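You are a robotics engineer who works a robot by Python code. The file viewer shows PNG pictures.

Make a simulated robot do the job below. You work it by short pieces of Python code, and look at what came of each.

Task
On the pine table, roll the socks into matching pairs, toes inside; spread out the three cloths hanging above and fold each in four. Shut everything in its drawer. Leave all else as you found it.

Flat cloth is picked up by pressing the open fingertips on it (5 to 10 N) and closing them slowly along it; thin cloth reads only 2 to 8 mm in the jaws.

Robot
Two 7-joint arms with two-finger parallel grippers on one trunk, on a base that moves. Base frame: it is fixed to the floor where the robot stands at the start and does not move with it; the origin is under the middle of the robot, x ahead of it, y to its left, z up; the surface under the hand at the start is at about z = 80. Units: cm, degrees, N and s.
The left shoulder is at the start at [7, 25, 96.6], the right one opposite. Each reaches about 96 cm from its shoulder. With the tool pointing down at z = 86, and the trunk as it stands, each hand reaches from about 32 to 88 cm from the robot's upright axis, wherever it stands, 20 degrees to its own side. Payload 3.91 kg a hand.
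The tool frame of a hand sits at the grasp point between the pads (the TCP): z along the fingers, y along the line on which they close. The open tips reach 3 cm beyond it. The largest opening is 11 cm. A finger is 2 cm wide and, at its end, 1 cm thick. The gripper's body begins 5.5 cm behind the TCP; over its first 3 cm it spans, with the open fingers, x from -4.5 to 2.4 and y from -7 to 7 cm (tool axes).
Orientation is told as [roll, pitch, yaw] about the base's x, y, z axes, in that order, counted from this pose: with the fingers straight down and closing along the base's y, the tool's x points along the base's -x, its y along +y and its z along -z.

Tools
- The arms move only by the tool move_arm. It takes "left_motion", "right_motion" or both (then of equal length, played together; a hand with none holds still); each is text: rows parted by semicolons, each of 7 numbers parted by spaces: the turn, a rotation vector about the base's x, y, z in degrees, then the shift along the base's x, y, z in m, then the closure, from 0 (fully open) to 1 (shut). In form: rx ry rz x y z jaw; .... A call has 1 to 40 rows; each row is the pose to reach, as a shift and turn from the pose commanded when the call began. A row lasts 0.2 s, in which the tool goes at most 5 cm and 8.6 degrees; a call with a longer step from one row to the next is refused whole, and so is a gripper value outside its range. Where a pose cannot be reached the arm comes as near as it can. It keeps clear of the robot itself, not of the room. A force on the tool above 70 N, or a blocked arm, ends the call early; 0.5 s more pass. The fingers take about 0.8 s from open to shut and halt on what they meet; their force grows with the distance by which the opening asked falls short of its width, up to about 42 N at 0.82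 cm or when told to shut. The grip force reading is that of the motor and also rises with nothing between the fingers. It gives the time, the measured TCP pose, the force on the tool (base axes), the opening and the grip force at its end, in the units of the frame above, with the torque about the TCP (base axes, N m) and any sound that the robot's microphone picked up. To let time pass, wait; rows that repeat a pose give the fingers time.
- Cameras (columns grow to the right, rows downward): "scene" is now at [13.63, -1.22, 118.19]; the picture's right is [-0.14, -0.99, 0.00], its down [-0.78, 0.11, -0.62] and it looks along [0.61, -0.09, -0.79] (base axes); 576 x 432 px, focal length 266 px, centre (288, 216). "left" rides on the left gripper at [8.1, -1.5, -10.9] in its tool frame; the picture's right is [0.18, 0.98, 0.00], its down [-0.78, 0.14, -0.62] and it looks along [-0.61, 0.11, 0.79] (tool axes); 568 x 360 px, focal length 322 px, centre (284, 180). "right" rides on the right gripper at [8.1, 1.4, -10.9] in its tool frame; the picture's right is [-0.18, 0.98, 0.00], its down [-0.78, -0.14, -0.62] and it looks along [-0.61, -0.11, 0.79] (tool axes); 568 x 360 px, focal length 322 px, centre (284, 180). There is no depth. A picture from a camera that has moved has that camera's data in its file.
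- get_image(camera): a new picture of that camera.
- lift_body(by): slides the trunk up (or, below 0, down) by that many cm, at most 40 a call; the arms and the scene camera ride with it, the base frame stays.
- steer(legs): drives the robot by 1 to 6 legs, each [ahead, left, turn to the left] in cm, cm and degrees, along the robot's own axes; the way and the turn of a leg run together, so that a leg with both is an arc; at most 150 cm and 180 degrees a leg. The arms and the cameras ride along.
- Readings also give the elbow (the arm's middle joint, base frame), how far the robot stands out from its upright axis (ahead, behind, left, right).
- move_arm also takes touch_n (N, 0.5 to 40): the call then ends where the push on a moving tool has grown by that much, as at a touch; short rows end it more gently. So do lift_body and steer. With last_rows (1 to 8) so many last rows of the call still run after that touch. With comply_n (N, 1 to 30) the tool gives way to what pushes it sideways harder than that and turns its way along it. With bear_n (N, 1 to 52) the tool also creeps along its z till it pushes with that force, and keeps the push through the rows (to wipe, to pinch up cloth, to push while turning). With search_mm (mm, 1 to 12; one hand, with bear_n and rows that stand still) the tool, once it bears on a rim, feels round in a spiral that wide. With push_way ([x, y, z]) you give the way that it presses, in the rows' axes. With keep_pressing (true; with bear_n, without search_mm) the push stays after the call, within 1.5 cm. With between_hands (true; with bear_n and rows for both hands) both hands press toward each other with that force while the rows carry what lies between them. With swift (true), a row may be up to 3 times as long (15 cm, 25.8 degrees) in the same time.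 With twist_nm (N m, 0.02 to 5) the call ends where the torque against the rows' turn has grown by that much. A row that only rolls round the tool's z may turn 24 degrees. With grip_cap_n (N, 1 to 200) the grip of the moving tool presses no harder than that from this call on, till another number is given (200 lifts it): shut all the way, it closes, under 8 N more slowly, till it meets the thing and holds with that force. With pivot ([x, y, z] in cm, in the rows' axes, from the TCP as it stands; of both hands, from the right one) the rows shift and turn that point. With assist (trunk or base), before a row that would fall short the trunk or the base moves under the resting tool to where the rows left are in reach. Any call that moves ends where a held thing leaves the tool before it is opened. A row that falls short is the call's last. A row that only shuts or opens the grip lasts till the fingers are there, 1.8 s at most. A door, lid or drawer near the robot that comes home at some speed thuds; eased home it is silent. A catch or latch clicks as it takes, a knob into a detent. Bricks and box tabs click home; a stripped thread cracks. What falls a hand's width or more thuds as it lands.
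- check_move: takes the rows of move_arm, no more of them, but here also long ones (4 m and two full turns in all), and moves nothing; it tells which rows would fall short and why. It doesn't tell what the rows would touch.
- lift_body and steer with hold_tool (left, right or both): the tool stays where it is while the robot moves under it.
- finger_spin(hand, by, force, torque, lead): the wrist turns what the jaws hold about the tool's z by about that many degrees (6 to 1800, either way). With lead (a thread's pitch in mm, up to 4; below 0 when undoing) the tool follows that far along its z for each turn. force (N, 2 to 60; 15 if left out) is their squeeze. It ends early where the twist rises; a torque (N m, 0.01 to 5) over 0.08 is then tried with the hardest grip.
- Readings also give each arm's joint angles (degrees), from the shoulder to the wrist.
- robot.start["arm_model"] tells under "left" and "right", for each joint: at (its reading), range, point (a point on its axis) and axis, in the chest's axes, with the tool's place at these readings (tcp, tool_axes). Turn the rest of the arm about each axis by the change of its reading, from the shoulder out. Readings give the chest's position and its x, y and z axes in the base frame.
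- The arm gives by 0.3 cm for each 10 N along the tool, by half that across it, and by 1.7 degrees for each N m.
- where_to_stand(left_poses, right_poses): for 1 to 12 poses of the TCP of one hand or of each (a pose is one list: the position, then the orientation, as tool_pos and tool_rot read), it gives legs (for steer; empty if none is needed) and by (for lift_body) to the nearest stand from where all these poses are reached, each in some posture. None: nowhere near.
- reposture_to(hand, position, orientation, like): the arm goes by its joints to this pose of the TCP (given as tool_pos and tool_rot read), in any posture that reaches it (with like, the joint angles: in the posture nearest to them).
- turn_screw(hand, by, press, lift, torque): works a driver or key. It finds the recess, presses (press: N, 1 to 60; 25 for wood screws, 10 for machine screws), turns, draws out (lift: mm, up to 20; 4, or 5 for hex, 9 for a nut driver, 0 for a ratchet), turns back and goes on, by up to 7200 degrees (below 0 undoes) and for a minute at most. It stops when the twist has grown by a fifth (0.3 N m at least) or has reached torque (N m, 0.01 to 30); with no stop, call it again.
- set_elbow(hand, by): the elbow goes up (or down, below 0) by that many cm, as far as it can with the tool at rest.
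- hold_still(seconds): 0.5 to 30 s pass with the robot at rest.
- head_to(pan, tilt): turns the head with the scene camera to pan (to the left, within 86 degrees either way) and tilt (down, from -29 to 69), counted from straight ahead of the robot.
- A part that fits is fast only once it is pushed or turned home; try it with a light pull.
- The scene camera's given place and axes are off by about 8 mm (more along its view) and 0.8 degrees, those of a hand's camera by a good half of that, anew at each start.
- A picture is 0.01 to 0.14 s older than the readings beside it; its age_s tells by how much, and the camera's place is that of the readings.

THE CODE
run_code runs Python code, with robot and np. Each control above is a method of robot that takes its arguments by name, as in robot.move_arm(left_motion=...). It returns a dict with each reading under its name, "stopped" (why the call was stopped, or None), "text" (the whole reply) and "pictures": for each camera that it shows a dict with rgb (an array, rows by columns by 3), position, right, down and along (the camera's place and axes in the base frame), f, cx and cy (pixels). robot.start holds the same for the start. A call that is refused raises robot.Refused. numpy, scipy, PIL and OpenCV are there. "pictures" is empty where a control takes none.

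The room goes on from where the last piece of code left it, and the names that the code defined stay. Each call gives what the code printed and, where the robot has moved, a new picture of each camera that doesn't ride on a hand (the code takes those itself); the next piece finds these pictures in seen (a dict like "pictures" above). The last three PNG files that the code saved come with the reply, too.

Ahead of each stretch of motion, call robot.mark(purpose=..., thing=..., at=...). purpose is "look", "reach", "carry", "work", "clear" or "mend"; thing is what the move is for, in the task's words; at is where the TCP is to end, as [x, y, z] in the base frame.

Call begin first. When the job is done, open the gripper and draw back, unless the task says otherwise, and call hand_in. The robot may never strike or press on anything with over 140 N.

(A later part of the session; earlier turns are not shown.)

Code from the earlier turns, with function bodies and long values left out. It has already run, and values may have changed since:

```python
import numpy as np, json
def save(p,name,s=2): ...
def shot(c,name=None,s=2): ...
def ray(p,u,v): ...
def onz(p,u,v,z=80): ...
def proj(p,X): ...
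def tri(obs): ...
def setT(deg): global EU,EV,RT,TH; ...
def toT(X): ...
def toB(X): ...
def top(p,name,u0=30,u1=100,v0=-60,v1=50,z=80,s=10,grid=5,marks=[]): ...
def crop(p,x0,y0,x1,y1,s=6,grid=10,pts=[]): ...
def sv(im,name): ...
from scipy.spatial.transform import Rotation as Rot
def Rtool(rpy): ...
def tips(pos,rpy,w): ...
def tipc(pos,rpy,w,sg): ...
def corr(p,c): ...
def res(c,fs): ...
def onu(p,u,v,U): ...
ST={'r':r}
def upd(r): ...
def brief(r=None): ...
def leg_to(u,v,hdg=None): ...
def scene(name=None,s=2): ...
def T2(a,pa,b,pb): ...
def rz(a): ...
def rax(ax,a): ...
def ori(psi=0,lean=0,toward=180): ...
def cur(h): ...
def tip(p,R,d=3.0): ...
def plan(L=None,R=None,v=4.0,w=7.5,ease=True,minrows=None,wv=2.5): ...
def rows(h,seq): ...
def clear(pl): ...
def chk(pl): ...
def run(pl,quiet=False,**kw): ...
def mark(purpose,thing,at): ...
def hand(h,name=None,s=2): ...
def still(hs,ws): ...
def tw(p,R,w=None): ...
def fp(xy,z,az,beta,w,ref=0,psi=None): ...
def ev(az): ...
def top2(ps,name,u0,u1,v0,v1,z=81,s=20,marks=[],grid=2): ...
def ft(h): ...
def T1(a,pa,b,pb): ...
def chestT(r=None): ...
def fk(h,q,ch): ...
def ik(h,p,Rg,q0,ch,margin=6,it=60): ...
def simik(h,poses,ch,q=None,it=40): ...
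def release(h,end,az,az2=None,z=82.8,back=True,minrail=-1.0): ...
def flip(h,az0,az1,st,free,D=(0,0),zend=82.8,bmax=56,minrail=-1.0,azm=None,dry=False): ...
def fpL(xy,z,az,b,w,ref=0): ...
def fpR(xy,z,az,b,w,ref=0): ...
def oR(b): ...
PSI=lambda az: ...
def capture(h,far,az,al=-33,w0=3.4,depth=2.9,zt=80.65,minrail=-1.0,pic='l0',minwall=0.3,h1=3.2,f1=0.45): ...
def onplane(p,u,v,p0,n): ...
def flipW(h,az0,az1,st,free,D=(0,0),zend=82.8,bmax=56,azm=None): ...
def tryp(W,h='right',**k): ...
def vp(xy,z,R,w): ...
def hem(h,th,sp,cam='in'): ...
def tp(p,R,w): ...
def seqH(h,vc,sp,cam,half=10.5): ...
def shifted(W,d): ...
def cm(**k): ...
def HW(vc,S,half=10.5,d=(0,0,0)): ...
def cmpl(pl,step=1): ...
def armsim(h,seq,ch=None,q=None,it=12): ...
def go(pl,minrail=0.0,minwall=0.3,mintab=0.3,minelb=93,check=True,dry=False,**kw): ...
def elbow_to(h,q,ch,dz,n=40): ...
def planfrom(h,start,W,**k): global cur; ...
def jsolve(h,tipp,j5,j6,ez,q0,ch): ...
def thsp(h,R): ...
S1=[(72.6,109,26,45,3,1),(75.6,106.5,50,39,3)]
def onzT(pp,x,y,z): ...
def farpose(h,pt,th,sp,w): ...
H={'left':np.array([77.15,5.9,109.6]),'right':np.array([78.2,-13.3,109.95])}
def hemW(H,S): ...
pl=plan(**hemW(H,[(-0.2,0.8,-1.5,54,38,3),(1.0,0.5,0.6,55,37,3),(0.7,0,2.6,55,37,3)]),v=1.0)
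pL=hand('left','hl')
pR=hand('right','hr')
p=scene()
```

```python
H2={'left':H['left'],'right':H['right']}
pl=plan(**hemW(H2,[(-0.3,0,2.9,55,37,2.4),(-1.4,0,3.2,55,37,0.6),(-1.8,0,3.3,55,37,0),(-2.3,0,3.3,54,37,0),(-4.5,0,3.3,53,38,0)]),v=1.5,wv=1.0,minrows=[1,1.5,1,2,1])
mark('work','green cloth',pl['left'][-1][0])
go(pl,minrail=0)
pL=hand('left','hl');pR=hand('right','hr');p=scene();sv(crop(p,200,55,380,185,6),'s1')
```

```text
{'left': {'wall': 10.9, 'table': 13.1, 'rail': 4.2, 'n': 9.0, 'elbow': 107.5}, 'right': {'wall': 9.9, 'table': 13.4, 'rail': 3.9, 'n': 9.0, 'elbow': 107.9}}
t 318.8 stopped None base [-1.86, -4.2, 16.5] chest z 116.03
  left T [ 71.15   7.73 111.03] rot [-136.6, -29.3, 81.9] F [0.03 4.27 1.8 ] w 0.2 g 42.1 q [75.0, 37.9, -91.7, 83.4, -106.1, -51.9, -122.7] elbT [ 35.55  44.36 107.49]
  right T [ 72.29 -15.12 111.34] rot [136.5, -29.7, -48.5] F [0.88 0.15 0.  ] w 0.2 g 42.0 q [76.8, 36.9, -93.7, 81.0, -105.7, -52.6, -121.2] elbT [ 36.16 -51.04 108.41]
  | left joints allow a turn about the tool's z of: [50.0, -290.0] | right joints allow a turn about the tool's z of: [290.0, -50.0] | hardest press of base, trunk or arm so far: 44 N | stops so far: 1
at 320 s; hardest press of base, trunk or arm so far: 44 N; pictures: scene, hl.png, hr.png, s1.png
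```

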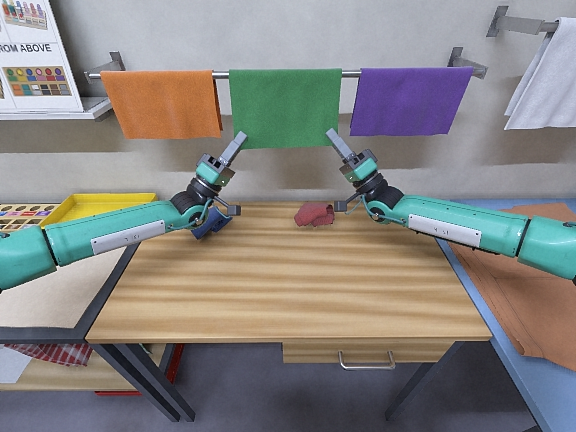

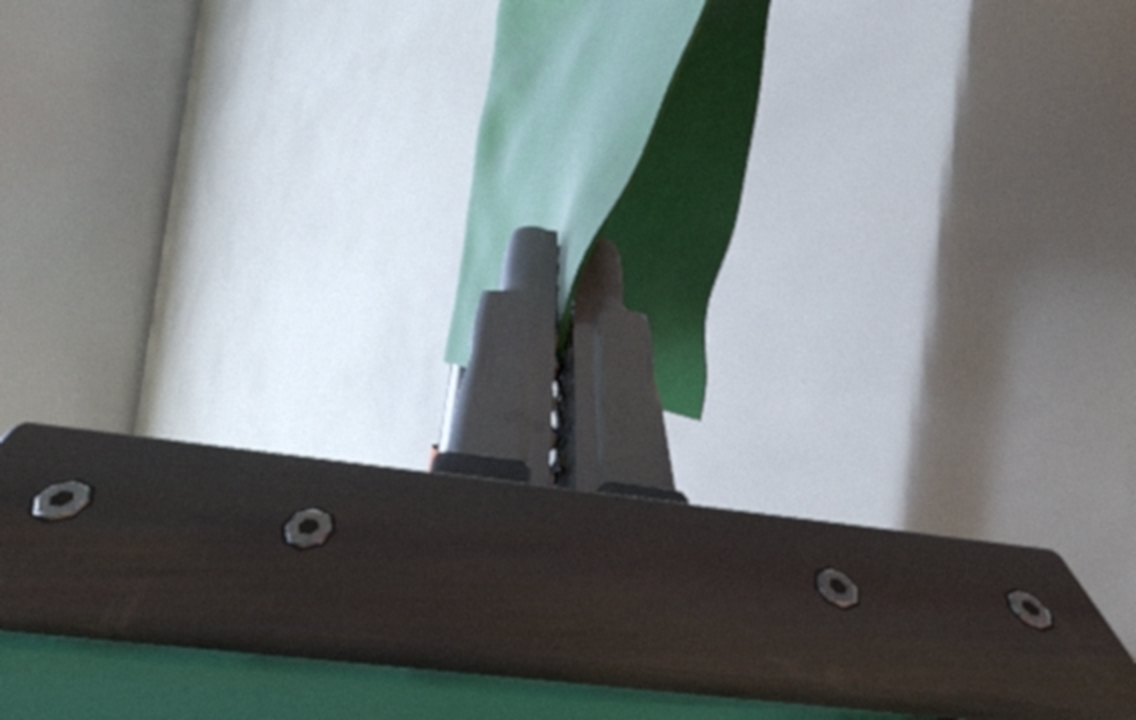

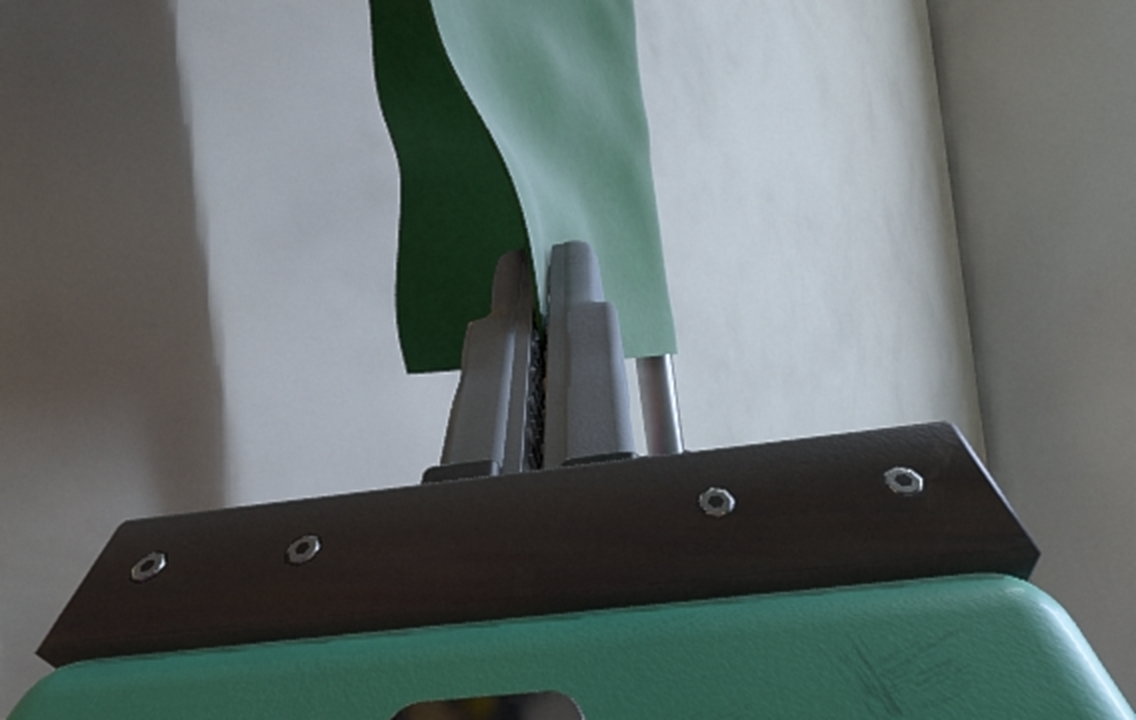

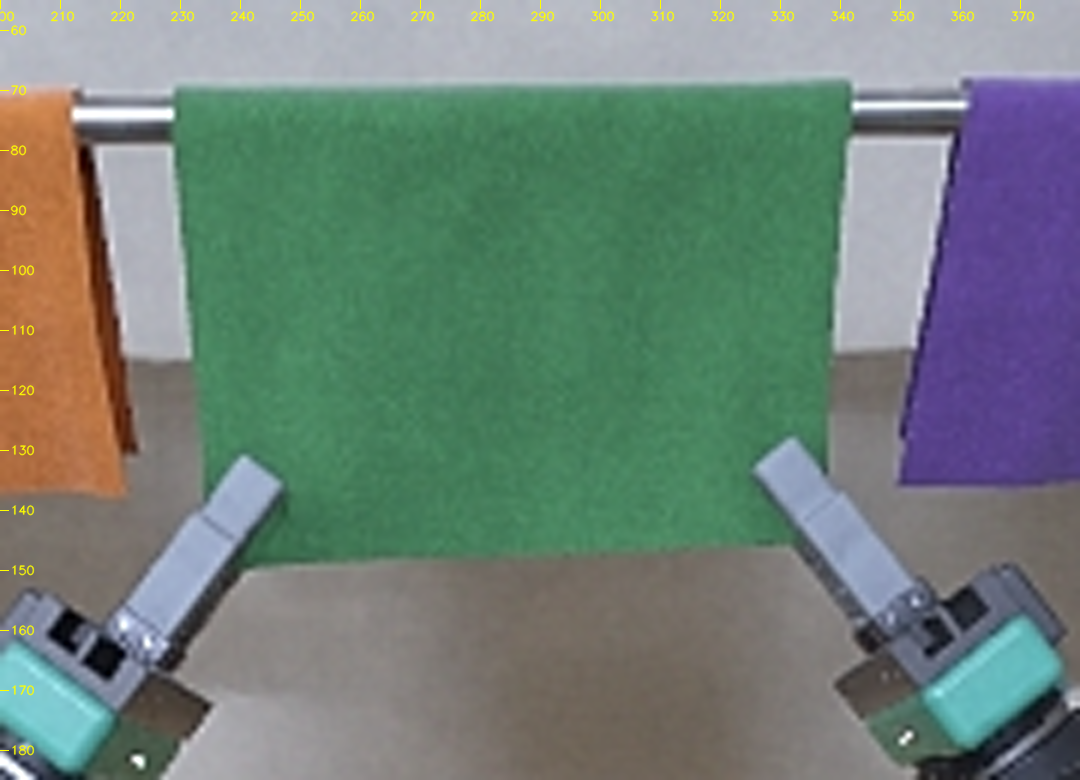

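```python
ch=chestT();q0=np.array(ST['r']['left_joint angles']);print(ft('left'),ft('right'))
q=q0.copy()
for u,z,j5,j6,ez in [(66,114,-107,-32,108),(60,116,-108,-10,109),(55,117,-110,12,110),(52,117,-112,30,111),(58,115,-114,45,112),(66,112,-116,52,112),(72,108,-118,52,111),(59,95,-122,55,106),(46,82,-130,55,100)]:
    q,(p_,R_,P_,A_)=jsolve('left',np.array([u,5.5,z]),j5,j6,ez,q,ch);print(u,z,np.round(q),thsp('left',R_),np.round(P_[3]),np.round(P_[5]))
def HW2(vc,S,half=9.6,sp0=38,off=None):
    o={}
    for h,k,s in(('left','L',1),('right','R',-1)):
        o[k]=[tp((u,vc+s*(min(half,half+3*np.sin(np.radians(sp0))-3*np.sin(np.radians(sp)))-sl),z),hem(h,th,sp),w) for u,z,th,sp,w,sl in S]
    return o
def show(pl,h='left',st=2):
    o=armsim(h,pl[h])
    for i in range(0,len(o),st): print('  ',i,np.round(tip(*pl[h][i][:2]),1),np.round(o[i][0]),np.round(o[i][3]),'%.1f %.1f'%o[i][1:3])
```

```text
[ 72.58   5.9  112.93] [ 73.72 -13.28 113.23]
66 114 [  73.   48.  -85.  101. -107.  -32. -118.] (41, 47) [ 31.  50. 108.] [ 55.  22. 104.]
60 116 [  72.   56.  -75.  115. -108.  -10. -102.] (24, 56) [ 27.  54. 109.] [ 49.  24. 111.]
55 117 [  71.   60.  -66.  124. -110.   12.  -73.] (-1, 58) [ 25.  55. 110.] [ 43.  24. 117.]
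52 117 [  74.   61.  -61.  130. -112.   30.  -50.] (-19, 54) [ 25.  55. 111.] [ 40.  23. 121.]
58 115 [  79.   53.  -64.  122. -114.   45.  -39.] (-31, 43) [ 29.  52. 112.] [ 44.  20. 123.]
66 112 [  81.   45.  -67.  109. -116.   52.  -40.] (-37, 34) [ 33.  48. 112.] [ 51.  18. 123.]
72 108 [  80.   39.  -70.   98. -118.   52.  -42.] (-39, 29) [ 36.  45. 111.] [ 57.  16. 120.]
59 95 [  68.   47.  -73.  116. -122.   55.  -29.] (-53, 30) [ 31.  49. 106.] [ 48.  17. 110.]
46 82 [  52.   51.  -76.  126. -130.   55.  -21.] (-67, 30) [ 25.  51. 100.] [39. 17. 99.]
at 320 s; hardest press of base, trunk or arm so far: 44 N; pictures: none, as the robot has not moved
```

```python
VC=-3.7
for spm in (52,54,56,58):
    S=[(66,114,41,spm-10,0,0.1),(60,116,24,spm-2,0,0.2),(55,117,-1,spm,0,0.2),(52,117,-20,spm-3,0,0.2),(58,115,-33,spm-12,0,0.2),(66,112,-40,36,0,0.1),(72,108.5,-43,32,0,0),(59,95,-53,32,0,0),(46,82,-62,34,0,0)]
    pl=plan(**HW2(VC,S),v=3.5,w=6)
    print(spm,len(pl['left']));go(pl,dry=True)
    if spm in(54,58): show(pl,st=3)
```

```text
52 32
{'left': {'wall': 16.7, 'table': 2.7, 'rail': 3.2, 'n': 32.0, 'elbow': 107.7}, 'right': {'wall': 15.9, 'table': 2.7, 'rail': 3.2, 'n': 32.0, 'elbow': 108.6}}
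every row is in reach
54 32
{'left': {'wall': 16.6, 'table': 2.7, 'rail': 3.2, 'n': 32.0, 'elbow': 107.9}, 'right': {'wall': 15.9, 'table': 2.7, 'rail': 3.2, 'n': 32.0, 'elbow': 108.7}}
every row is in reach
   0 [ 67.9   9.6 109.6] [  75.   40.  -92.   88. -104.  -48. -123.] [ 35.  46. 108.] 0.0 0.0
   3 [ 60.1   9.8 112.4] [  79.   52.  -91.  109.  -90.  -30. -127.] [ 30.  52. 111.] 0.0 0.0
   6 [ 55.2   9.9 115.2] [  86.   58.  -92.  120.  -65.  -17. -134.] [ 27.  54. 115.] 0.0 0.0
   9 [ 51.8  10.  116.9] [ 107.   60. -108.  126.  -33.  -14. -143.] [ 25.  55. 122.] 0.0 0.0
   12 [ 48.6   9.9 118.1] [ 131.   57. -129.  131.   -7.  -13. -142.] [ 22.  54. 130.] 0.0 0.0
   15 [ 53.4   9.6 117.6] [ 142.   43. -141.  123.   11.   -9. -138.] [ 24.  48. 139.] 0.0 0.0
   18 [ 63.    9.3 114.8] [ 139.   29. -146.  106.   20.   -0. -134.] [ 29.  40. 142.] 0.9 1.0
   21 [ 67.2   9.1 109.5] [ 132.   23. -146.   98.   18.    2. -128.] [ 33.  36. 140.] 3.5 3.5
   24 [ 59.1   9.1 102. ] [ 128.   28. -146.  111.   20.   -8. -134.] [ 33.  39. 137.] 1.6 1.6
   27 [51.7  9.1 94.7] [ 119.   35. -144.  121.   19.  -17. -139.] [ 34.  43. 131.] 0.0 0.0
   30 [44.7  9.2 87.5] [ 105.   41. -139.  126.   14.  -25. -143.] [ 34.  47. 122.] 0.0 0.0
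56 32
{'left': {'wall': 16.4, 'table': 2.7, 'rail': 3.2, 'n': 32.0, 'elbow': 108.0}, 'right': {'wall': 15.6, 'table': 2.7, 'rail': 3.2, 'n': 32.0, 'elbow': 108.8}}
every row is in reach
58 32
{'left': {'wall': 16.2, 'table': 2.7, 'rail': 3.2, 'n': 32.0, 'elbow': 108.1}, 'right': {'wall': 15.4, 'table': 2.7, 'rail': 3.2, 'n': 32.0, 'elbow': 108.9}}
every row is in reach
   0 [ 68.2   9.6 109.5] [  76.   40.  -92.   87. -105.  -49. -122.] [ 35.  46. 108.] 0.0 0.0
   3 [ 61.2   9.9 112.2] [  82.   51.  -95.  105.  -99.  -32. -118.] [ 31.  51. 112.] 0.0 0.0
   6 [ 56.   10.  115.1] [  88.   58.  -94.  117.  -88.  -16. -112.] [ 27.  54. 115.] 0.0 0.0
   9 [ 52.4  10.1 116.8] [ 102.   61. -104.  124.  -55.   -9. -124.] [ 25.  55. 120.] 0.0 0.0
   12 [ 49.1  10.  118. ] [ 129.   58. -127.  129.  -30.   -9. -123.] [ 22.  54. 129.] 0.0 0.0
   15 [ 53.1   9.8 117.5] [ 140.   46. -140.  123.  -14.   -6. -117.] [ 24.  49. 137.] 0.0 0.0
   18 [ 62.5   9.3 115. ] [ 139.   29. -146.  107.   -4.   -1. -111.] [ 28.  40. 142.] 1.1 1.1
   21 [ 67.4   9.1 109.7] [ 132.   23. -146.   97.   -5.    2. -107.] [ 33.  36. 140.] 2.5 2.5
   24 [ 59.3   9.1 102.1] [ 130.   26. -146.  111.    0.   -7. -113.] [ 33.  38. 138.] 4.3 4.4
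   27 [51.8  9.1 94.7] [ 121.   32. -146.  121.   10.  -16. -128.] [ 34.  42. 132.] 0.8 0.9
   30 [44.7  9.2 87.5] [ 108.   38. -143.  126.    8.  -24. -134.] [ 35.  45. 124.] 0.0 0.0
at 320 s; hardest press of base, trunk or arm so far: 44 N; pictures: scene
```

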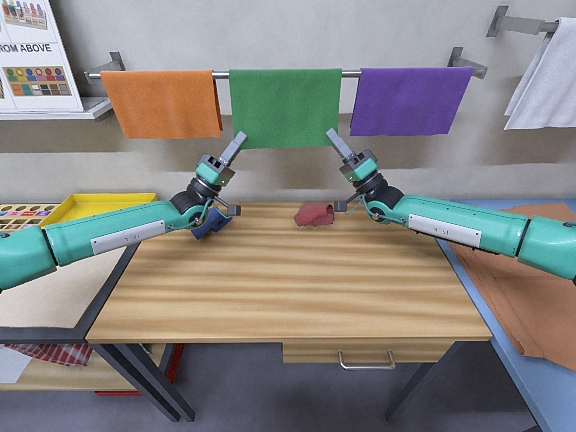

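```python
def summ(pl,h='left'):
    o=armsim(h,pl[h],it=10);Q=np.array([x[0] for x in o]);E=np.array([x[3][2] for x in o])
    return 'end q %s elb %.0f..%.0f j5 %.0f..%.0f maxstep %.0f err %.1f'%(np.round(Q[-1]),E.min(),E.max(),Q[:,4].min(),Q[:,4].max(),np.abs(np.diff(Q,axis=0)).max(),max(x[1] for x in o))
for uu in (52,55):
  for spm in (56,58,60,62,64):
    S=[(66,114,38,spm-12,0,0.1),(61,116,15,spm-3,0,0.2),(uu+3,117,-12,spm,0,0.2),(uu,117,-38,spm-6,0,0.2),(58,115,-45,spm-18,0,0.2),(66,112,-45,35,0,0.1),(72,108.5,-45,31,0,0),(59,95,-53,32,0,0),(46,82,-62,34,0,0)]
    pl=plan(**HW2(VC,S),v=4,w=8)
    print(uu,spm,len(pl['left']),summ(pl))
```

```text
52 56 28 end q [ 107.   37. -145.  127.    3.  -25. -130.] elb 108..145 j5 -103..6 maxstep 15 err 4.8
52 58 28 end q [ 107.   37. -146.  127.    2.  -25. -127.] elb 108..144 j5 -104..3 maxstep 17 err 6.2
52 60 28 end q [ 108.   36. -146.  127.    1.  -25. -126.] elb 108..142 j5 -104..1 maxstep 14 err 8.2
52 62 28 end q [  99.   44. -134.  127. -161.   27.   28.] elb 108..145 j5 -161..-99 maxstep 19 err 7.4
52 64 29 end q [  99.   44. -135.  127. -161.   27.   28.] elb 108..145 j5 -161..-105 maxstep 14 err 7.1
55 56 28 end q [ 107.   37. -145.  127.    2.  -25. -128.] elb 108..145 j5 -103..4 maxstep 13 err 5.6
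55 58 28 end q [ 108.   36. -146.  127.    1.  -25. -127.] elb 108..144 j5 -104..2 maxstep 14 err 7.3
55 60 28 end q [  81.   52. -112.  127. -144.   34.    1.] elb 108..126 j5 -144..-79 maxstep 13 err 0.0
55 62 28 end q [  99.   44. -135.  127. -161.   27.   28.] elb 108..145 j5 -161..-99 maxstep 17 err 7.3
55 64 29 end q [  99.   44. -135.  127. -161.   27.   28.] elb 108..145 j5 -161..-104 maxstep 14 err 7.1
at 320 s; hardest press of base, trunk or arm so far: 44 N; pictures: none, as the robot has not moved
```

```python
import re
def probe(h,seq,sign,step=20,n=None):
    p_,R_,w_=seq[-1];n=40-len(seq) if n is None else n
    ex=[(p_,rax(R_[:,2],sign*step*(i+1))@R_,w_) for i in range(n)]
    t=robot.check_move(**{h+'_motion':rows(h,seq+ex)})['text']
    m=re.search(r'\(row (\d+): ([^;]*);',t)
    return (int(m.group(1))-len(seq),m.group(2)[:22]) if m else t[:30]
print('now',probe('left',[(*cur('left'),0)],1,n=16),probe('left',[(*cur('left'),0)],-1,n=16))
for uu in (55,):
  for spm in (44,48,52,56,58,60,62,64):
    S=[(66,114,38,min(spm-4,48),0,0.1),(61,116,15,spm-2,0,0.2),(uu+3,117,-12,spm,0,0.2),(uu,117,-38,spm-6,0,0.2),(58,115,-45,min(spm-6,42),0,0.2),(66,112,-45,35,0,0.1),(72,108.5,-45,31,0,0),(59,95,-53,32,0,0),(46,82,-62,34,0,0)]
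    pl=plan(**HW2(VC,S),v=4.5,w=8)
    print(uu,spm,len(pl['left']),probe('left',pl['left'],1),probe('left',pl['left'],-1))
```

```text
now (5, 'joint 5, 7 at its end ') (10, 'joint 5, 7 at its end ')
55 44 28 (11, 'joint 5, 7 at its end ') (5, 'joint 5 at its end (1 ')
55 48 28 (11, 'joint 5, 7 at its end ') (5, 'joint 5 at its end (1 ')
55 52 28 (11, 'joint 5, 7 at its end ') (5, 'joint 5 at its end (1 ')
55 56 29 (11, 'joint 5, 7 at its end ') (5, 'joint 5 at its end (1 ')
55 58 29 (11, 'joint 5, 7 at its end ') (5, 'joint 5 at its end (1 ')
55 60 29 (-13, 'joint 3, 5 at its end ') (-13, 'joint 3, 5 at its end ')
55 62 30 (-13, 'joint 3, 5 at its end ') (-13, 'joint 3, 5 at its end ')
55 64 30 (-13, 'joint 3, 5 at its end ') (-13, 'joint 3, 5 at its end ')
at 320 s; hardest press of base, trunk or arm so far: 44 N; pictures: scene
```

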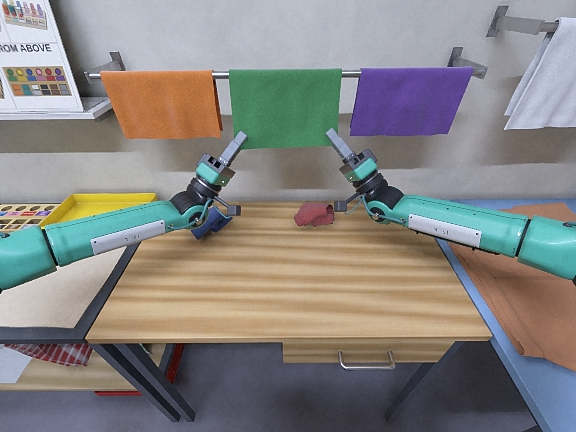

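```python
def rows(h,seq):
    p0,Rr=cur(h);o=[];prev=np.zeros(3)
    for p,R,w in seq:
        rv=np.degrees(Rot.from_matrix(R@Rr.T).as_rotvec());a=np.linalg.norm(rv)
        if a>1e-6:
            c=[rv*(a+k*360)/a for k in(-1,0,1)];rv=min(c,key=lambda x:np.linalg.norm(x-prev))
        prev=rv;rv=toB(rv);d=toB(np.asarray(p)-p0)/100
        o.append(' '.join('%.3f'%x for x in rv)+' '+' '.join('%.5f'%x for x in d)+' %.4f'%np.clip(1-w/11,0,1))
    return '; '.join(o)
print('now',probe('left',[(*cur('left'),0)],1,n=20),probe('left',[(*cur('left'),0)],-1,n=20))
for uu in (55,):
  for spm in (44,52,56,57,58,59):
    S=[(66,114,38,min(spm-4,48),0,0.1),(61,116,15,spm-2,0,0.2),(uu+3,117,-12,spm,0,0.2),(uu,117,-38,spm-6,0,0.2),(58,115,-45,min(spm-6,42),0,0.2),(66,112,-45,35,0,0.1),(72,108.5,-45,31,0,0),(59,95,-53,32,0,0),(46,82,-62,34,0,0)]
    pl=plan(**HW2(VC,S),v=4.5,w=8);s=pl['left'][:-7]+pl['left'][-1:]
    p_,R_,w_=s[-1]
    t=robot.check_move(left_motion=rows('left',s+[tp((72,6,81),hem('left',-90,0),0),tp((68,6,81),hem('left',-115,0),0)]))['text']
    print(uu,spm,len(s),probe('left',s,1),probe('left',s,-1),t[:150])
```

```text
now (5, 'joint 5, 7 at its end ') (15, 'joint 7 at its end (1 ')
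55 44 22 (11, 'joint 5, 7 at its end ') (14, 'the arm would meet the') every row is in reach
55 52 22 (11, 'joint 5, 7 at its end ') (14, 'the arm would meet the') every row is in reach
55 56 23 (11, 'joint 5, 7 at its end ') (14, 'the arm would meet the') every row is in reach
55 57 23 (11, 'joint 5, 7 at its end ') (14, 'the arm would meet the') every row is in reach
55 58 23 (11, 'joint 5, 7 at its end ') (14, 'the arm would meet the') every row is in reach
55 59 23 (11, 'joint 5, 7 at its end ') (14, 'the arm would meet the') every row is in reach
at 320 s; hardest press of base, trunk or arm so far: 44 N; pictures: scene
```

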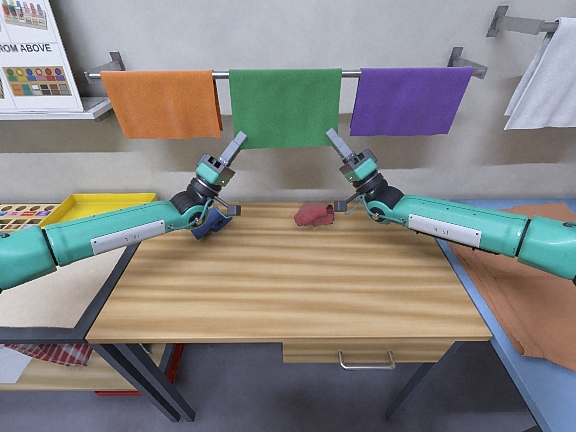

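```python
for sp,the in [(38,-45),(30,-45),(22,-45),(30,-55),(15,-45)]:
    S=[(66,114,38,(38+sp)/2,0,0.1),(60,116,15,sp,0,0.2),(53,117,-15,sp,0,0.2),(60,114,-32,sp,0,0.2),(72,108.5,-38,sp,0,0),(59,95,-42,sp,0,0),(46,82.3,the,sp,0,0)]
    pl=plan(**HW2(VC,S),v=4,w=7.5)
    print(sp,the,len(pl['left']),summ(pl));go(pl,dry=True)
    if (sp,the)==(30,-45): show(pl,st=3)
```

```text
38 -45 25 end q [  80.   53. -120.  129.   -6.  -33. -155.] elb 107..137 j5 -102..43 maxstep 17 err 0.0
{'left': {'wall': 17.2, 'table': 0.1, 'rail': 3.5, 'n': 25.0, 'elbow': 107.5}, 'right': {'wall': 16.5, 'table': 0.1, 'rail': 3.5, 'n': 25.0, 'elbow': 108.3}}
every row is in reach
30 -45 26 end q [  87.   47. -127.  132.   -2.  -46. -151.] elb 106..138 j5 -101..50 maxstep 17 err 0.0
{'left': {'wall': 17.2, 'table': 1.0, 'rail': 4.2, 'n': 26.0, 'elbow': 106.5}, 'right': {'wall': 16.4, 'table': 1.0, 'rail': 4.2, 'n': 26.0, 'elbow': 107.2}}
every row is in reach
   0 [ 67.6   9.5 109.5] [  74.   40.  -90.   89. -101.  -48. -127.] [ 35.  46. 107.] 0.0 0.0
   3 [ 58.8   8.9 112.5] [  72.   50.  -84.  116.  -56.  -39. -160.] [ 30.  51. 108.] 0.0 0.0
   6 [ 52.6   8.7 115.8] [  94.   53.  -98.  132.  -14.  -49. -171.] [ 29.  52. 118.] 0.0 0.0
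   9 [ 48.    8.7 118.3] [ 119.   53. -111.  138.   22.  -49. -170.] [ 27.  52. 128.] 0.0 0.0
   12 [ 57.8   8.7 116.1] [ 134.   40. -131.  118.   45.  -25. -170.] [ 28.  46. 137.] 0.0 0.0
   15 [ 67.9   8.9 111.5] [ 130.   27. -143.   99.   46.   -7. -164.] [ 33.  38. 138.] 0.0 0.0
   18 [ 60.8   8.9 103.5] [ 120.   37. -134.  112.   31.  -21. -160.] [ 33.  44. 131.] 0.0 0.0
   21 [51.8  8.9 95.1] [ 106.   44. -129.  124.   15.  -34. -154.] [ 33.  48. 123.] 0.0 0.0
   24 [43.6  8.9 87.2] [  90.   46. -128.  131.   -1.  -45. -150.] [ 33.  49. 115.] 0.0 0.0
22 -45 26 end q [  92.   39. -132.  133.    3.  -58. -146.] elb 105..139 j5 -100..55 maxstep 17 err 0.0
{'left': {'wall': 17.1, 'table': 1.7, 'rail': 5.1, 'n': 26.0, 'elbow': 105.1}, 'right': {'wall': 16.3, 'table': 1.7, 'rail': 4.9, 'n': 26.0, 'elbow': 105.9}}
every row is in reach
30 -55 26 end q [  94.   45. -130.  130.   13.  -38. -152.] elb 106..138 j5 -101..50 maxstep 17 err 0.0
{'left': {'wall': 17.2, 'table': 2.5, 'rail': 4.2, 'n': 26.0, 'elbow': 106.5}, 'right': {'wall': 16.4, 'table': 2.5, 'rail': 4.2, 'n': 26.0, 'elbow': 107.2}}
every row is in reach
15 -45 26 end q [  96.   31. -135.  133.    9.  -66. -141.] elb 104..140 j5 -100..58 maxstep 16 err 0.0
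{'left': {'wall': 17.0, 'table': 2.3, 'rail': 5.5, 'n': 26.0, 'elbow': 104.1}, 'right': {'wall': 16.2, 'table': 2.3, 'rail': 4.9, 'n': 26.0, 'elbow': 104.8}}
every row is in reach
at 320 s; hardest press of base, trunk or arm so far: 44 N; pictures: scene
```

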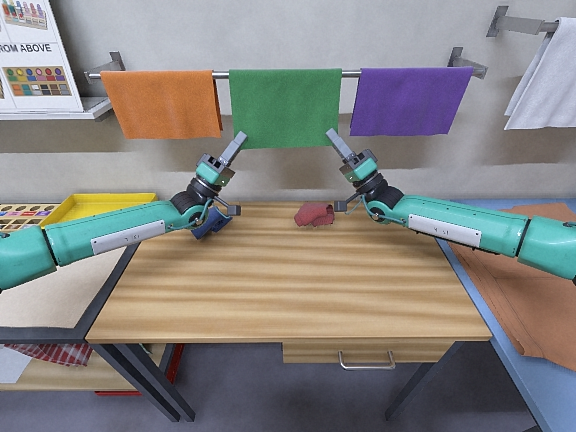

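```python
sp=31
S=[(66,114,38,35,0,0.1),(60,115.5,15,sp,0,0.1),(53.5,116,-15,sp,0,0.1),(60,114,-32,sp,0,0.1),(71,110.5,-40,sp,0,0)]
pl=plan(**HW2(VC,S),v=3.2,w=6.5)
mark('carry','green cloth',pl['left'][-1][0])
go(pl,minrail=1)
pL=hand('left','hl');p=scene('s0')
```

```text
{'left': {'wall': 16.6, 'table': 14.2, 'rail': 4.8, 'n': 19.0, 'elbow': 106.8}, 'right': {'wall': 15.8, 'table': 14.5, 'rail': 4.6, 'n': 19.0, 'elbow': 107.5}}
t 324.2 stopped None base [-1.87, -4.2, 16.5] chest z 116.12
  left T [ 68.78   7.34 112.22] rot [-55.3, 19.7, 81.9] F [1.52 1.94 0.2 ] w 0.2 g 41.8 q [135.2, 25.7, -146.2, 100.5, 51.6, -3.7, -165.3] elbT [ 30.81  37.65 140.89]
  right T [ 68.74 -14.73 112.23] rot [54.9, 19.3, -48.6] F [-0.04  0.22  0.1 ] w 0.2 g 41.5 q [135.4, 25.7, -146.2, 100.5, 59.8, -3.9, -173.7] elbT [ 30.77 -44.94 140.99]
  | left joints allow a turn about the tool's z of: [0.0, -360.0] | right joints allow a turn about the tool's z of: [360.0, 0.0] | hardest press of base, trunk or arm so far: 44 N | stops so far: 1
at 325 s; hardest press of base, trunk or arm so far: 44 N; pictures: scene, hl.png, s0.png
```

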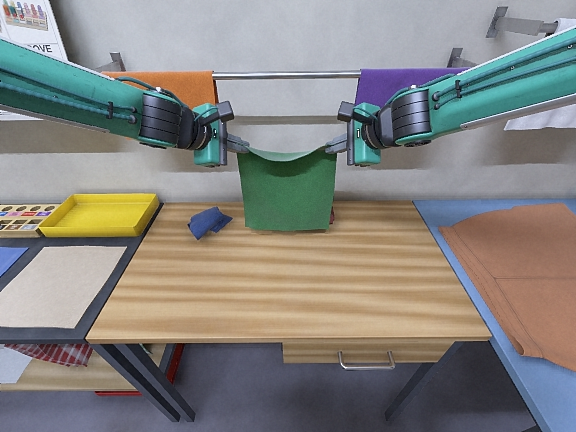

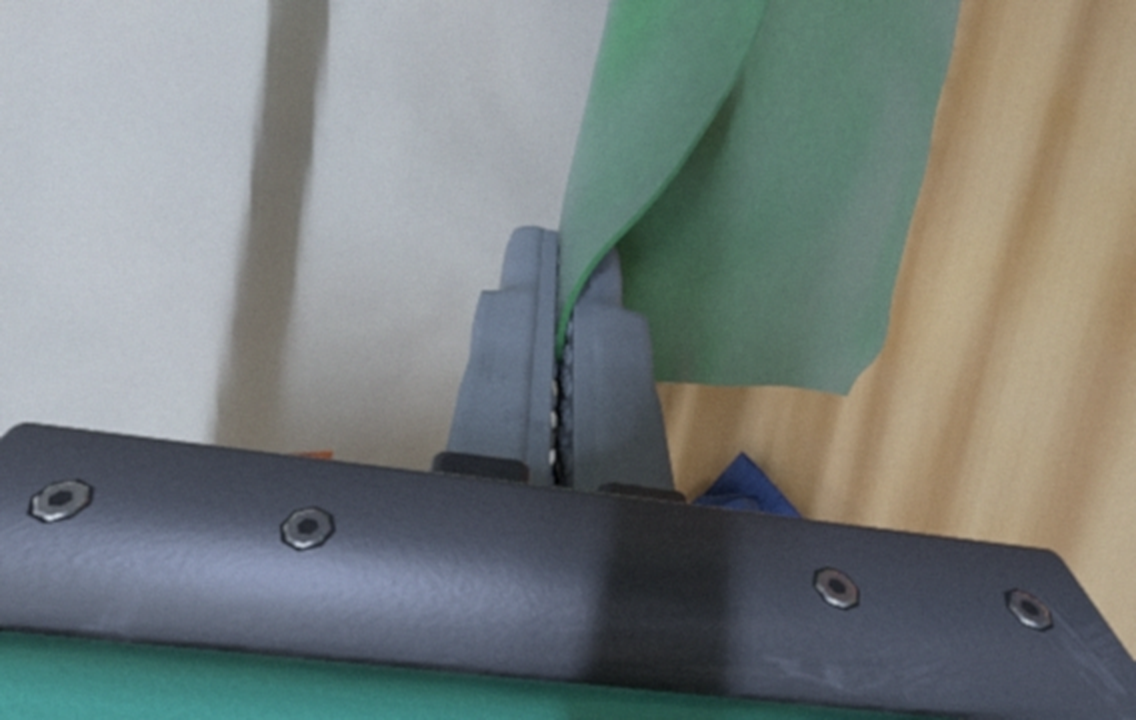

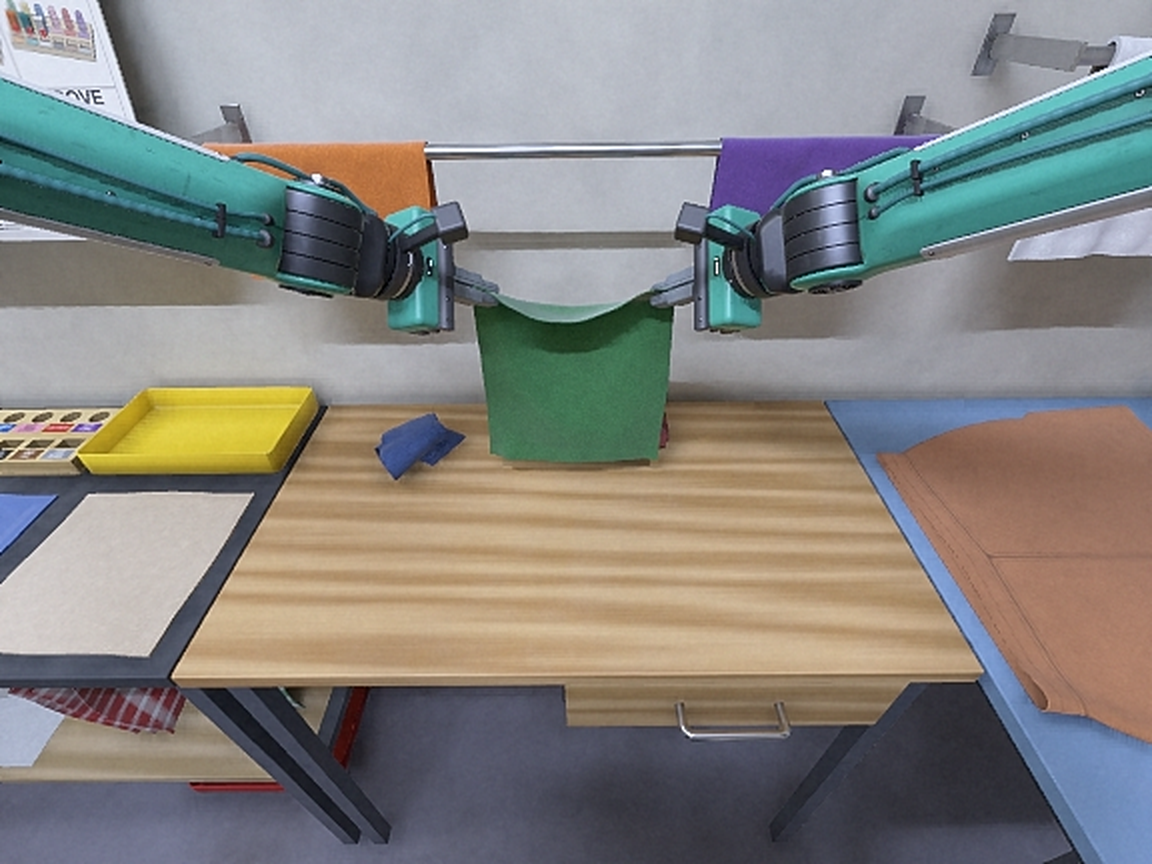

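```python
print(T2(pL,(848,394),p,(491,455)));print(ft('left'),ft('right'))
S=[(70,107,-40,31,0,-0.2),(58,95,-45,31,0,-0.3),(48,84.6,-53,31,0,-0.3),(45.6,82.0,-55,31,0,-0.3)]
pl=plan(**HW2(VC,S),v=2.6,w=6.5);go(pl,dry=True);show(pl,st=2)
```

```text
(array([74.06,  9.34, 82.77]), [array([-0. , -0.9]), array([-0.3,  0.1])])
[ 70.78   5.79 110.61] [ 70.73 -13.19 110.6 ]
{'left': {'wall': 19.3, 'table': 2.1, 'rail': 5.3, 'n': 16.0, 'elbow': 116.7}, 'right': {'wall': 19.4, 'table': 2.1, 'rail': 5.4, 'n': 16.0, 'elbow': 116.7}}
every row is in reach
   0 [ 66.6   9.  112.4] [ 133.   26. -145.  100.   48.   -5. -164.] [ 32.  38. 140.] 0.0 0.0
   2 [ 64.9   9.2 108.1] [ 127.   30. -141.  104.   41.  -10. -162.] [ 33.  41. 136.] 0.0 0.0
   4 [ 61.5   9.3 104.5] [ 123.   35. -138.  110.   35.  -16. -160.] [ 33.  43. 133.] 0.0 0.0
   6 [ 57.3   9.3 101.2] [ 118.   39. -135.  116.   29.  -22. -158.] [ 33.  46. 130.] 0.0 0.0
   8 [53.5  9.3 97.8] [ 113.   42. -133.  122.   24.  -27. -156.] [ 33.  47. 127.] 0.0 0.0
   10 [50.1  9.3 94.2] [ 108.   44. -132.  125.   20.  -30. -154.] [ 33.  48. 124.] 0.0 0.0
   12 [46.7  9.3 90.7] [ 102.   45. -132.  128.   16.  -34. -153.] [ 33.  49. 121.] 0.0 0.0
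   14 [43.4  9.3 87. ] [  95.   46. -131.  130.   12.  -36. -152.] [ 33.  49. 118.] 0.0 0.0
at 326 s; hardest press of base, trunk or arm so far: 44 N; pictures: scene
```

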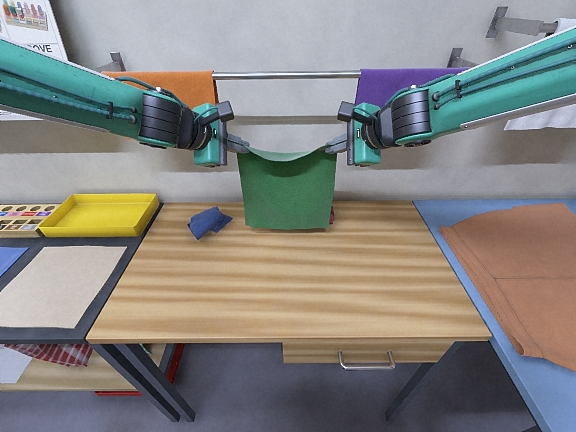

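```python
S=[(70.8,107.6,-40,31,0,-0.2),(67.6,104.6,-41,31,0,-0.3),(58,95,-45,31,0,-0.35),(48.4,85.0,-53,31,0,-0.35),(45.9,82.0,-55,31,0,-0.35)]
pl=plan(**HW2(VC,S),v=2.6,w=6.5)
mark('work','green cloth',pl['left'][-1][0])
go(pl,minrail=1)
pL=hand('left','hl');p=scene('s0');top(p,'t1',35,92,-35,30,80.2,12)
```

```text
{'left': {'wall': 19.1, 'table': 2.1, 'rail': 5.1, 'n': 16.0, 'elbow': 116.8}, 'right': {'wall': 19.1, 'table': 2.1, 'rail': 5.1, 'n': 16.0, 'elbow': 116.8}}
t 330.0 stopped None base [-1.86, -4.2, 16.5] chest z 116.12
  left T [44.62  7.92 84.13] rot [-38.0, 24.9, 87.9] F [1.23 0.26 0.1 ] w 0.2 g 41.8 q [95.9, 45.4, -132.4, 129.6, 12.4, -35.5, -151.7] elbT [ 33.01  48.76 117.79]
  right T [ 44.62 -15.28  84.07] rot [38.5, 25.2, -54.3] F [0.15 1.21 0.4 ] w 0.2 g 42.1 q [95.1, 46.0, -131.8, 129.6, 11.6, -35.4, -151.7] elbT [ 32.78 -56.41 117.41]
  | left joints allow a turn about the tool's z of: [40.0, -360.0] | right joints allow a turn about the tool's z of: [360.0, -40.0] | hardest press of base, trunk or arm so far: 44 N | stops so far: 1
at 330 s; hardest press of base, trunk or arm so far: 44 N; pictures: scene, hl.png, s0.png, t1.png
```

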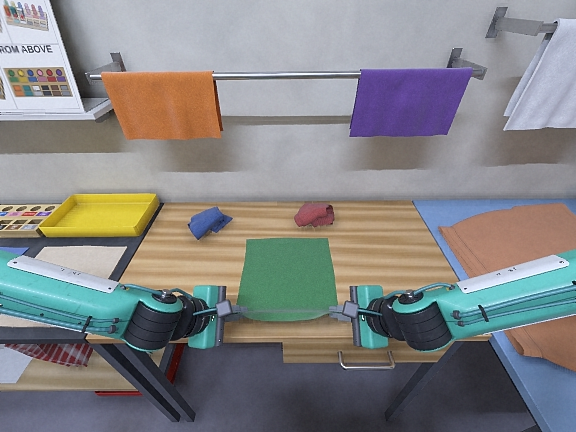

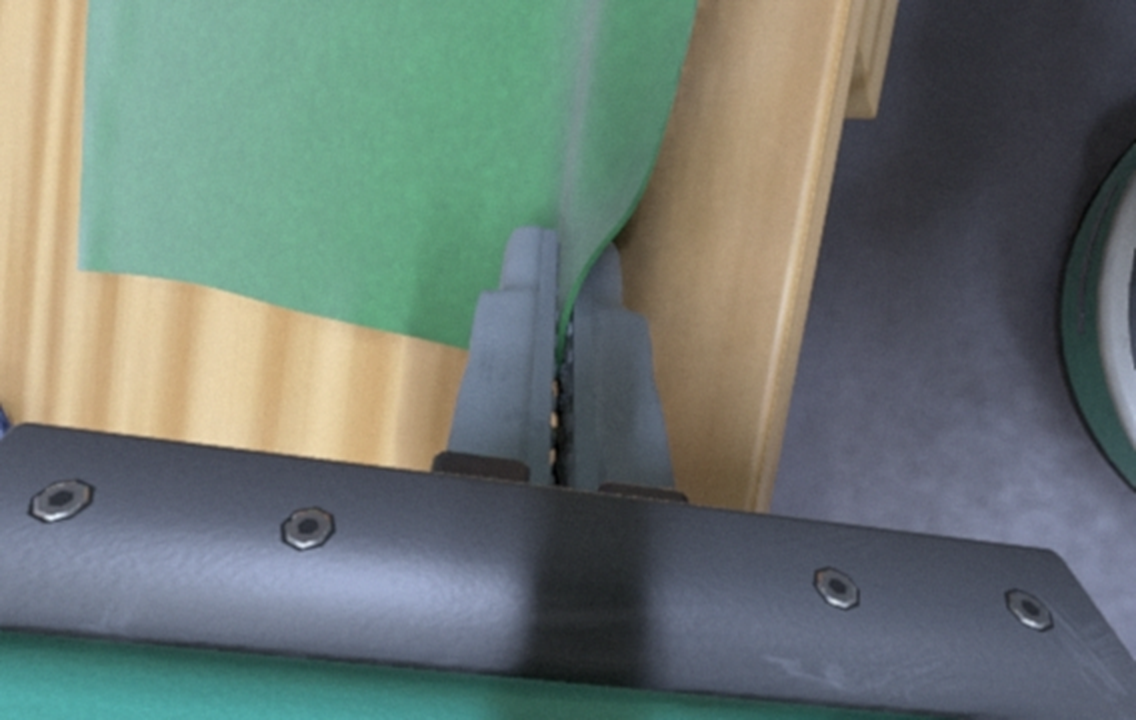

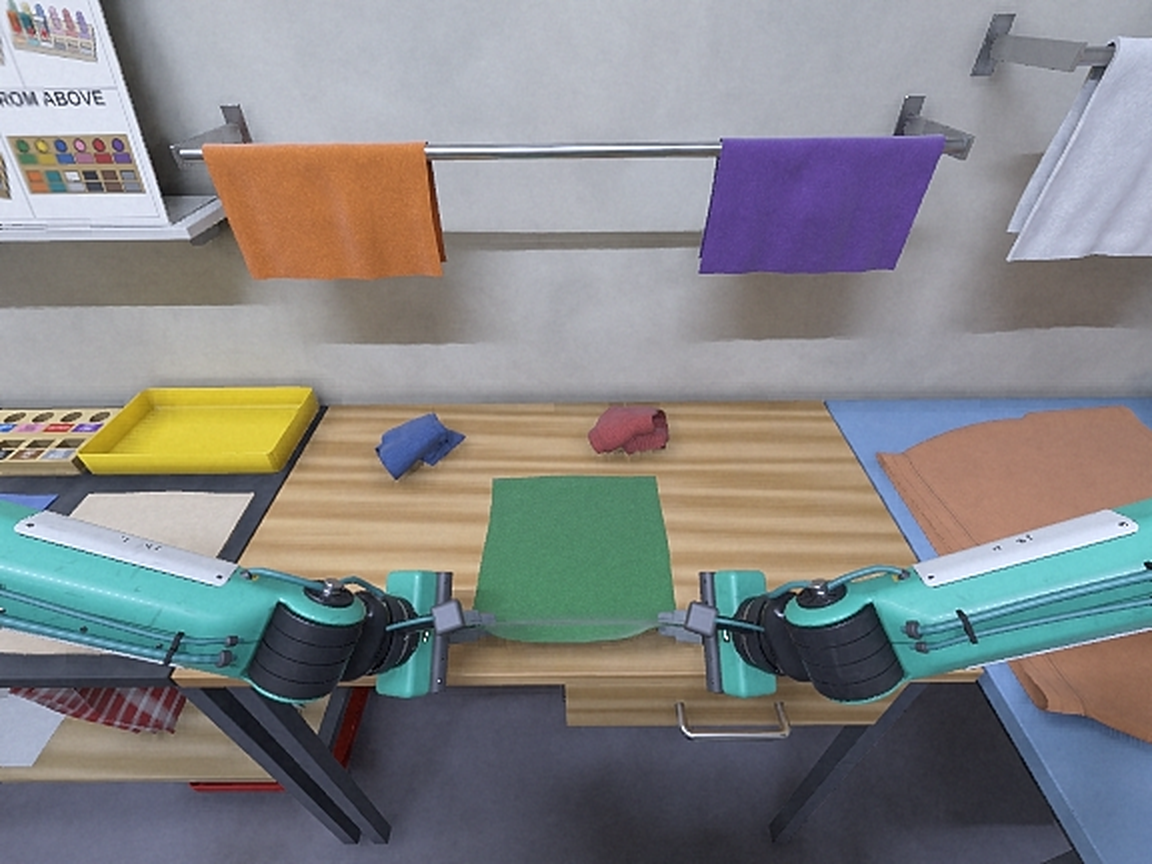

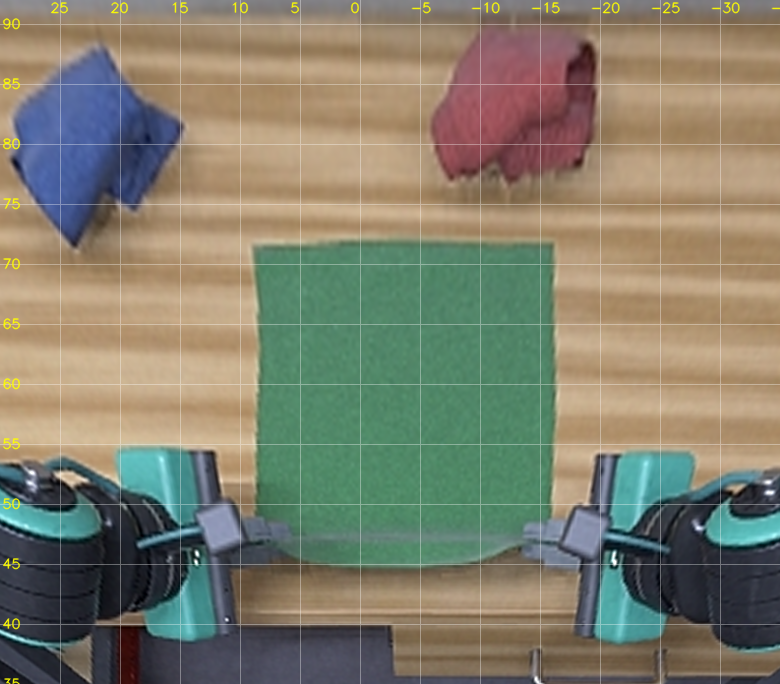

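```python
SG={'left':1,'right':-1};KK={'left':'L','right':'R'}
def lowpose(h,pt,th,sp,w):   # pose from the lower (far) finger's inner tip edge
    return farpose(h,pt,th,sp,w)
def dn(h,xy,z,beta,w,ref=0,psi=270,az=180):
    return fp(xy,z,az,beta,w,ref,psi=SG[h]*psi)
W={}
for h in SG:
    s=SG[h];o=ft(h)
    Rm=ori(s*140,28,s*140);Rn=ori(s*205,12,s*140)
    W[KK[h]]=[farpose(h,o+[-0.3,s*0.1,-0.2],-55,31,2.2),farpose(h,o+[-3.0,s*3.2,0.3],-55,31,2.6),farpose(h,o+[-3.2,s*4.5,3.5],-57,30,3),
              tp((52,VC+s*15,89),Rm,3),tp((62,VC+s*13,88),Rn,3),dn(h,(68.1,VC+s*10.8),83.5,0,3,1)]
pl=plan(**W,v=3.0,w=8.2,wv=1.2);go(pl,dry=True);show(pl,st=3)
```

```text
{'left': {'wall': 13.9, 'table': 2.3, 'rail': 3.0, 'n': 29.0, 'elbow': 117.5}, 'right': {'wall': 13.9, 'table': 2.2, 'rail': 3.0, 'n': 29.0, 'elbow': 117.4}}
every row is in reach
   0 [43.5  9.5 86.3] [  96.   45. -132.  129.   13.  -35. -152.] [ 33.  49. 118.] 0.0 0.0
   3 [41.2 13.2 88. ] [  99.   53. -135.  134.   13.  -34. -156.] [ 29.  53. 119.] 0.0 0.0
   6 [42.5 13.7 92.4] [ 108.   53. -134.  135.   35.  -37. -151.] [ 28.  52. 123.] 0.0 0.0
   9 [46.6 13.3 93.9] [ 109.   49. -129.  128.   55.  -40. -141.] [ 30.  51. 124.] 0.0 0.0
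   12 [50.9 13.  94.3] [ 108.   45. -125.  120.   71.  -44. -130.] [ 32.  48. 124.] 0.0 0.0
   15 [55.  11.9 94.3] [ 106.   39. -122.  110.   80.  -49. -115.] [ 35.  45. 124.] 0.0 0.0
   18 [59.3 10.6 94. ] [ 104.   33. -119.   99.   91.  -55. -101.] [ 38.  42. 123.] 0.0 0.0
   21 [62.9  9.5 93.5] [ 102.   27. -118.   88.   98.  -59.  -84.] [ 40.  38. 123.] 0.0 0.0
   24 [66.2  8.3 92. ] [ 100.   21. -119.   77.  103.  -63.  -66.] [ 41.  34. 122.] 0.0 0.0
   27 [69.2  7.3 89.8] [  96.   15. -120.   64.  108.  -67.  -49.] [ 43.  30. 119.] 0.0 0.0
at 330 s; hardest press of base, trunk or arm so far: 44 N; pictures: scene
```

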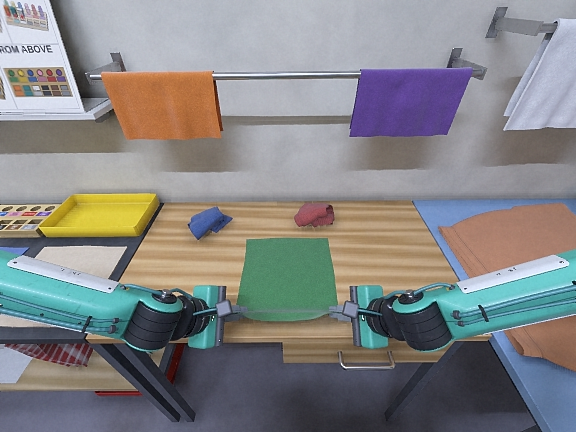

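```python
mark('reach','green cloth far corners',pl['left'][-1][0])
go(pl,minrail=1)
pL=hand('left','hl');pR=hand('right','hr');p=scene();top(p,'t1',35,92,-35,30,80.2,12)
```

```text
{'left': {'wall': 13.9, 'table': 2.3, 'rail': 3.0, 'n': 29.0, 'elbow': 117.5}, 'right': {'wall': 13.9, 'table': 2.2, 'rail': 3.0, 'n': 29.0, 'elbow': 117.4}}
t 336.3 stopped None base [-1.86, -4.2, 16.5] chest z 116.29
  left T [69.61  6.99 86.46] rot [-0.4, -0.1, -73.5] F [ 0.29 -0.09  0.5 ] w 3.0 g 0.0 q [95.9, 14.3, -120.1, 63.3, 109.3, -67.6, -46.5] elbT [ 42.99  29.49 119.28]
  right T [ 69.57 -14.53  86.49] rot [0.3, -0.3, 106.9] F [ 0.57 -0.17  0.5 ] w 3.0 g 0.1 q [95.1, 15.1, -118.1, 63.7, 107.4, -68.4, -46.2] elbT [ 42.88 -37.37 118.79]
  | left joints allow a turn about the tool's z of: [120.0, -230.0] | right joints allow a turn about the tool's z of: [230.0, -120.0] | hardest press of base, trunk or arm so far: 44 N | stops so far: 1
at 336 s; hardest press of base, trunk or arm so far: 44 N; pictures: scene, hl.png, hr.png, t1.png
```

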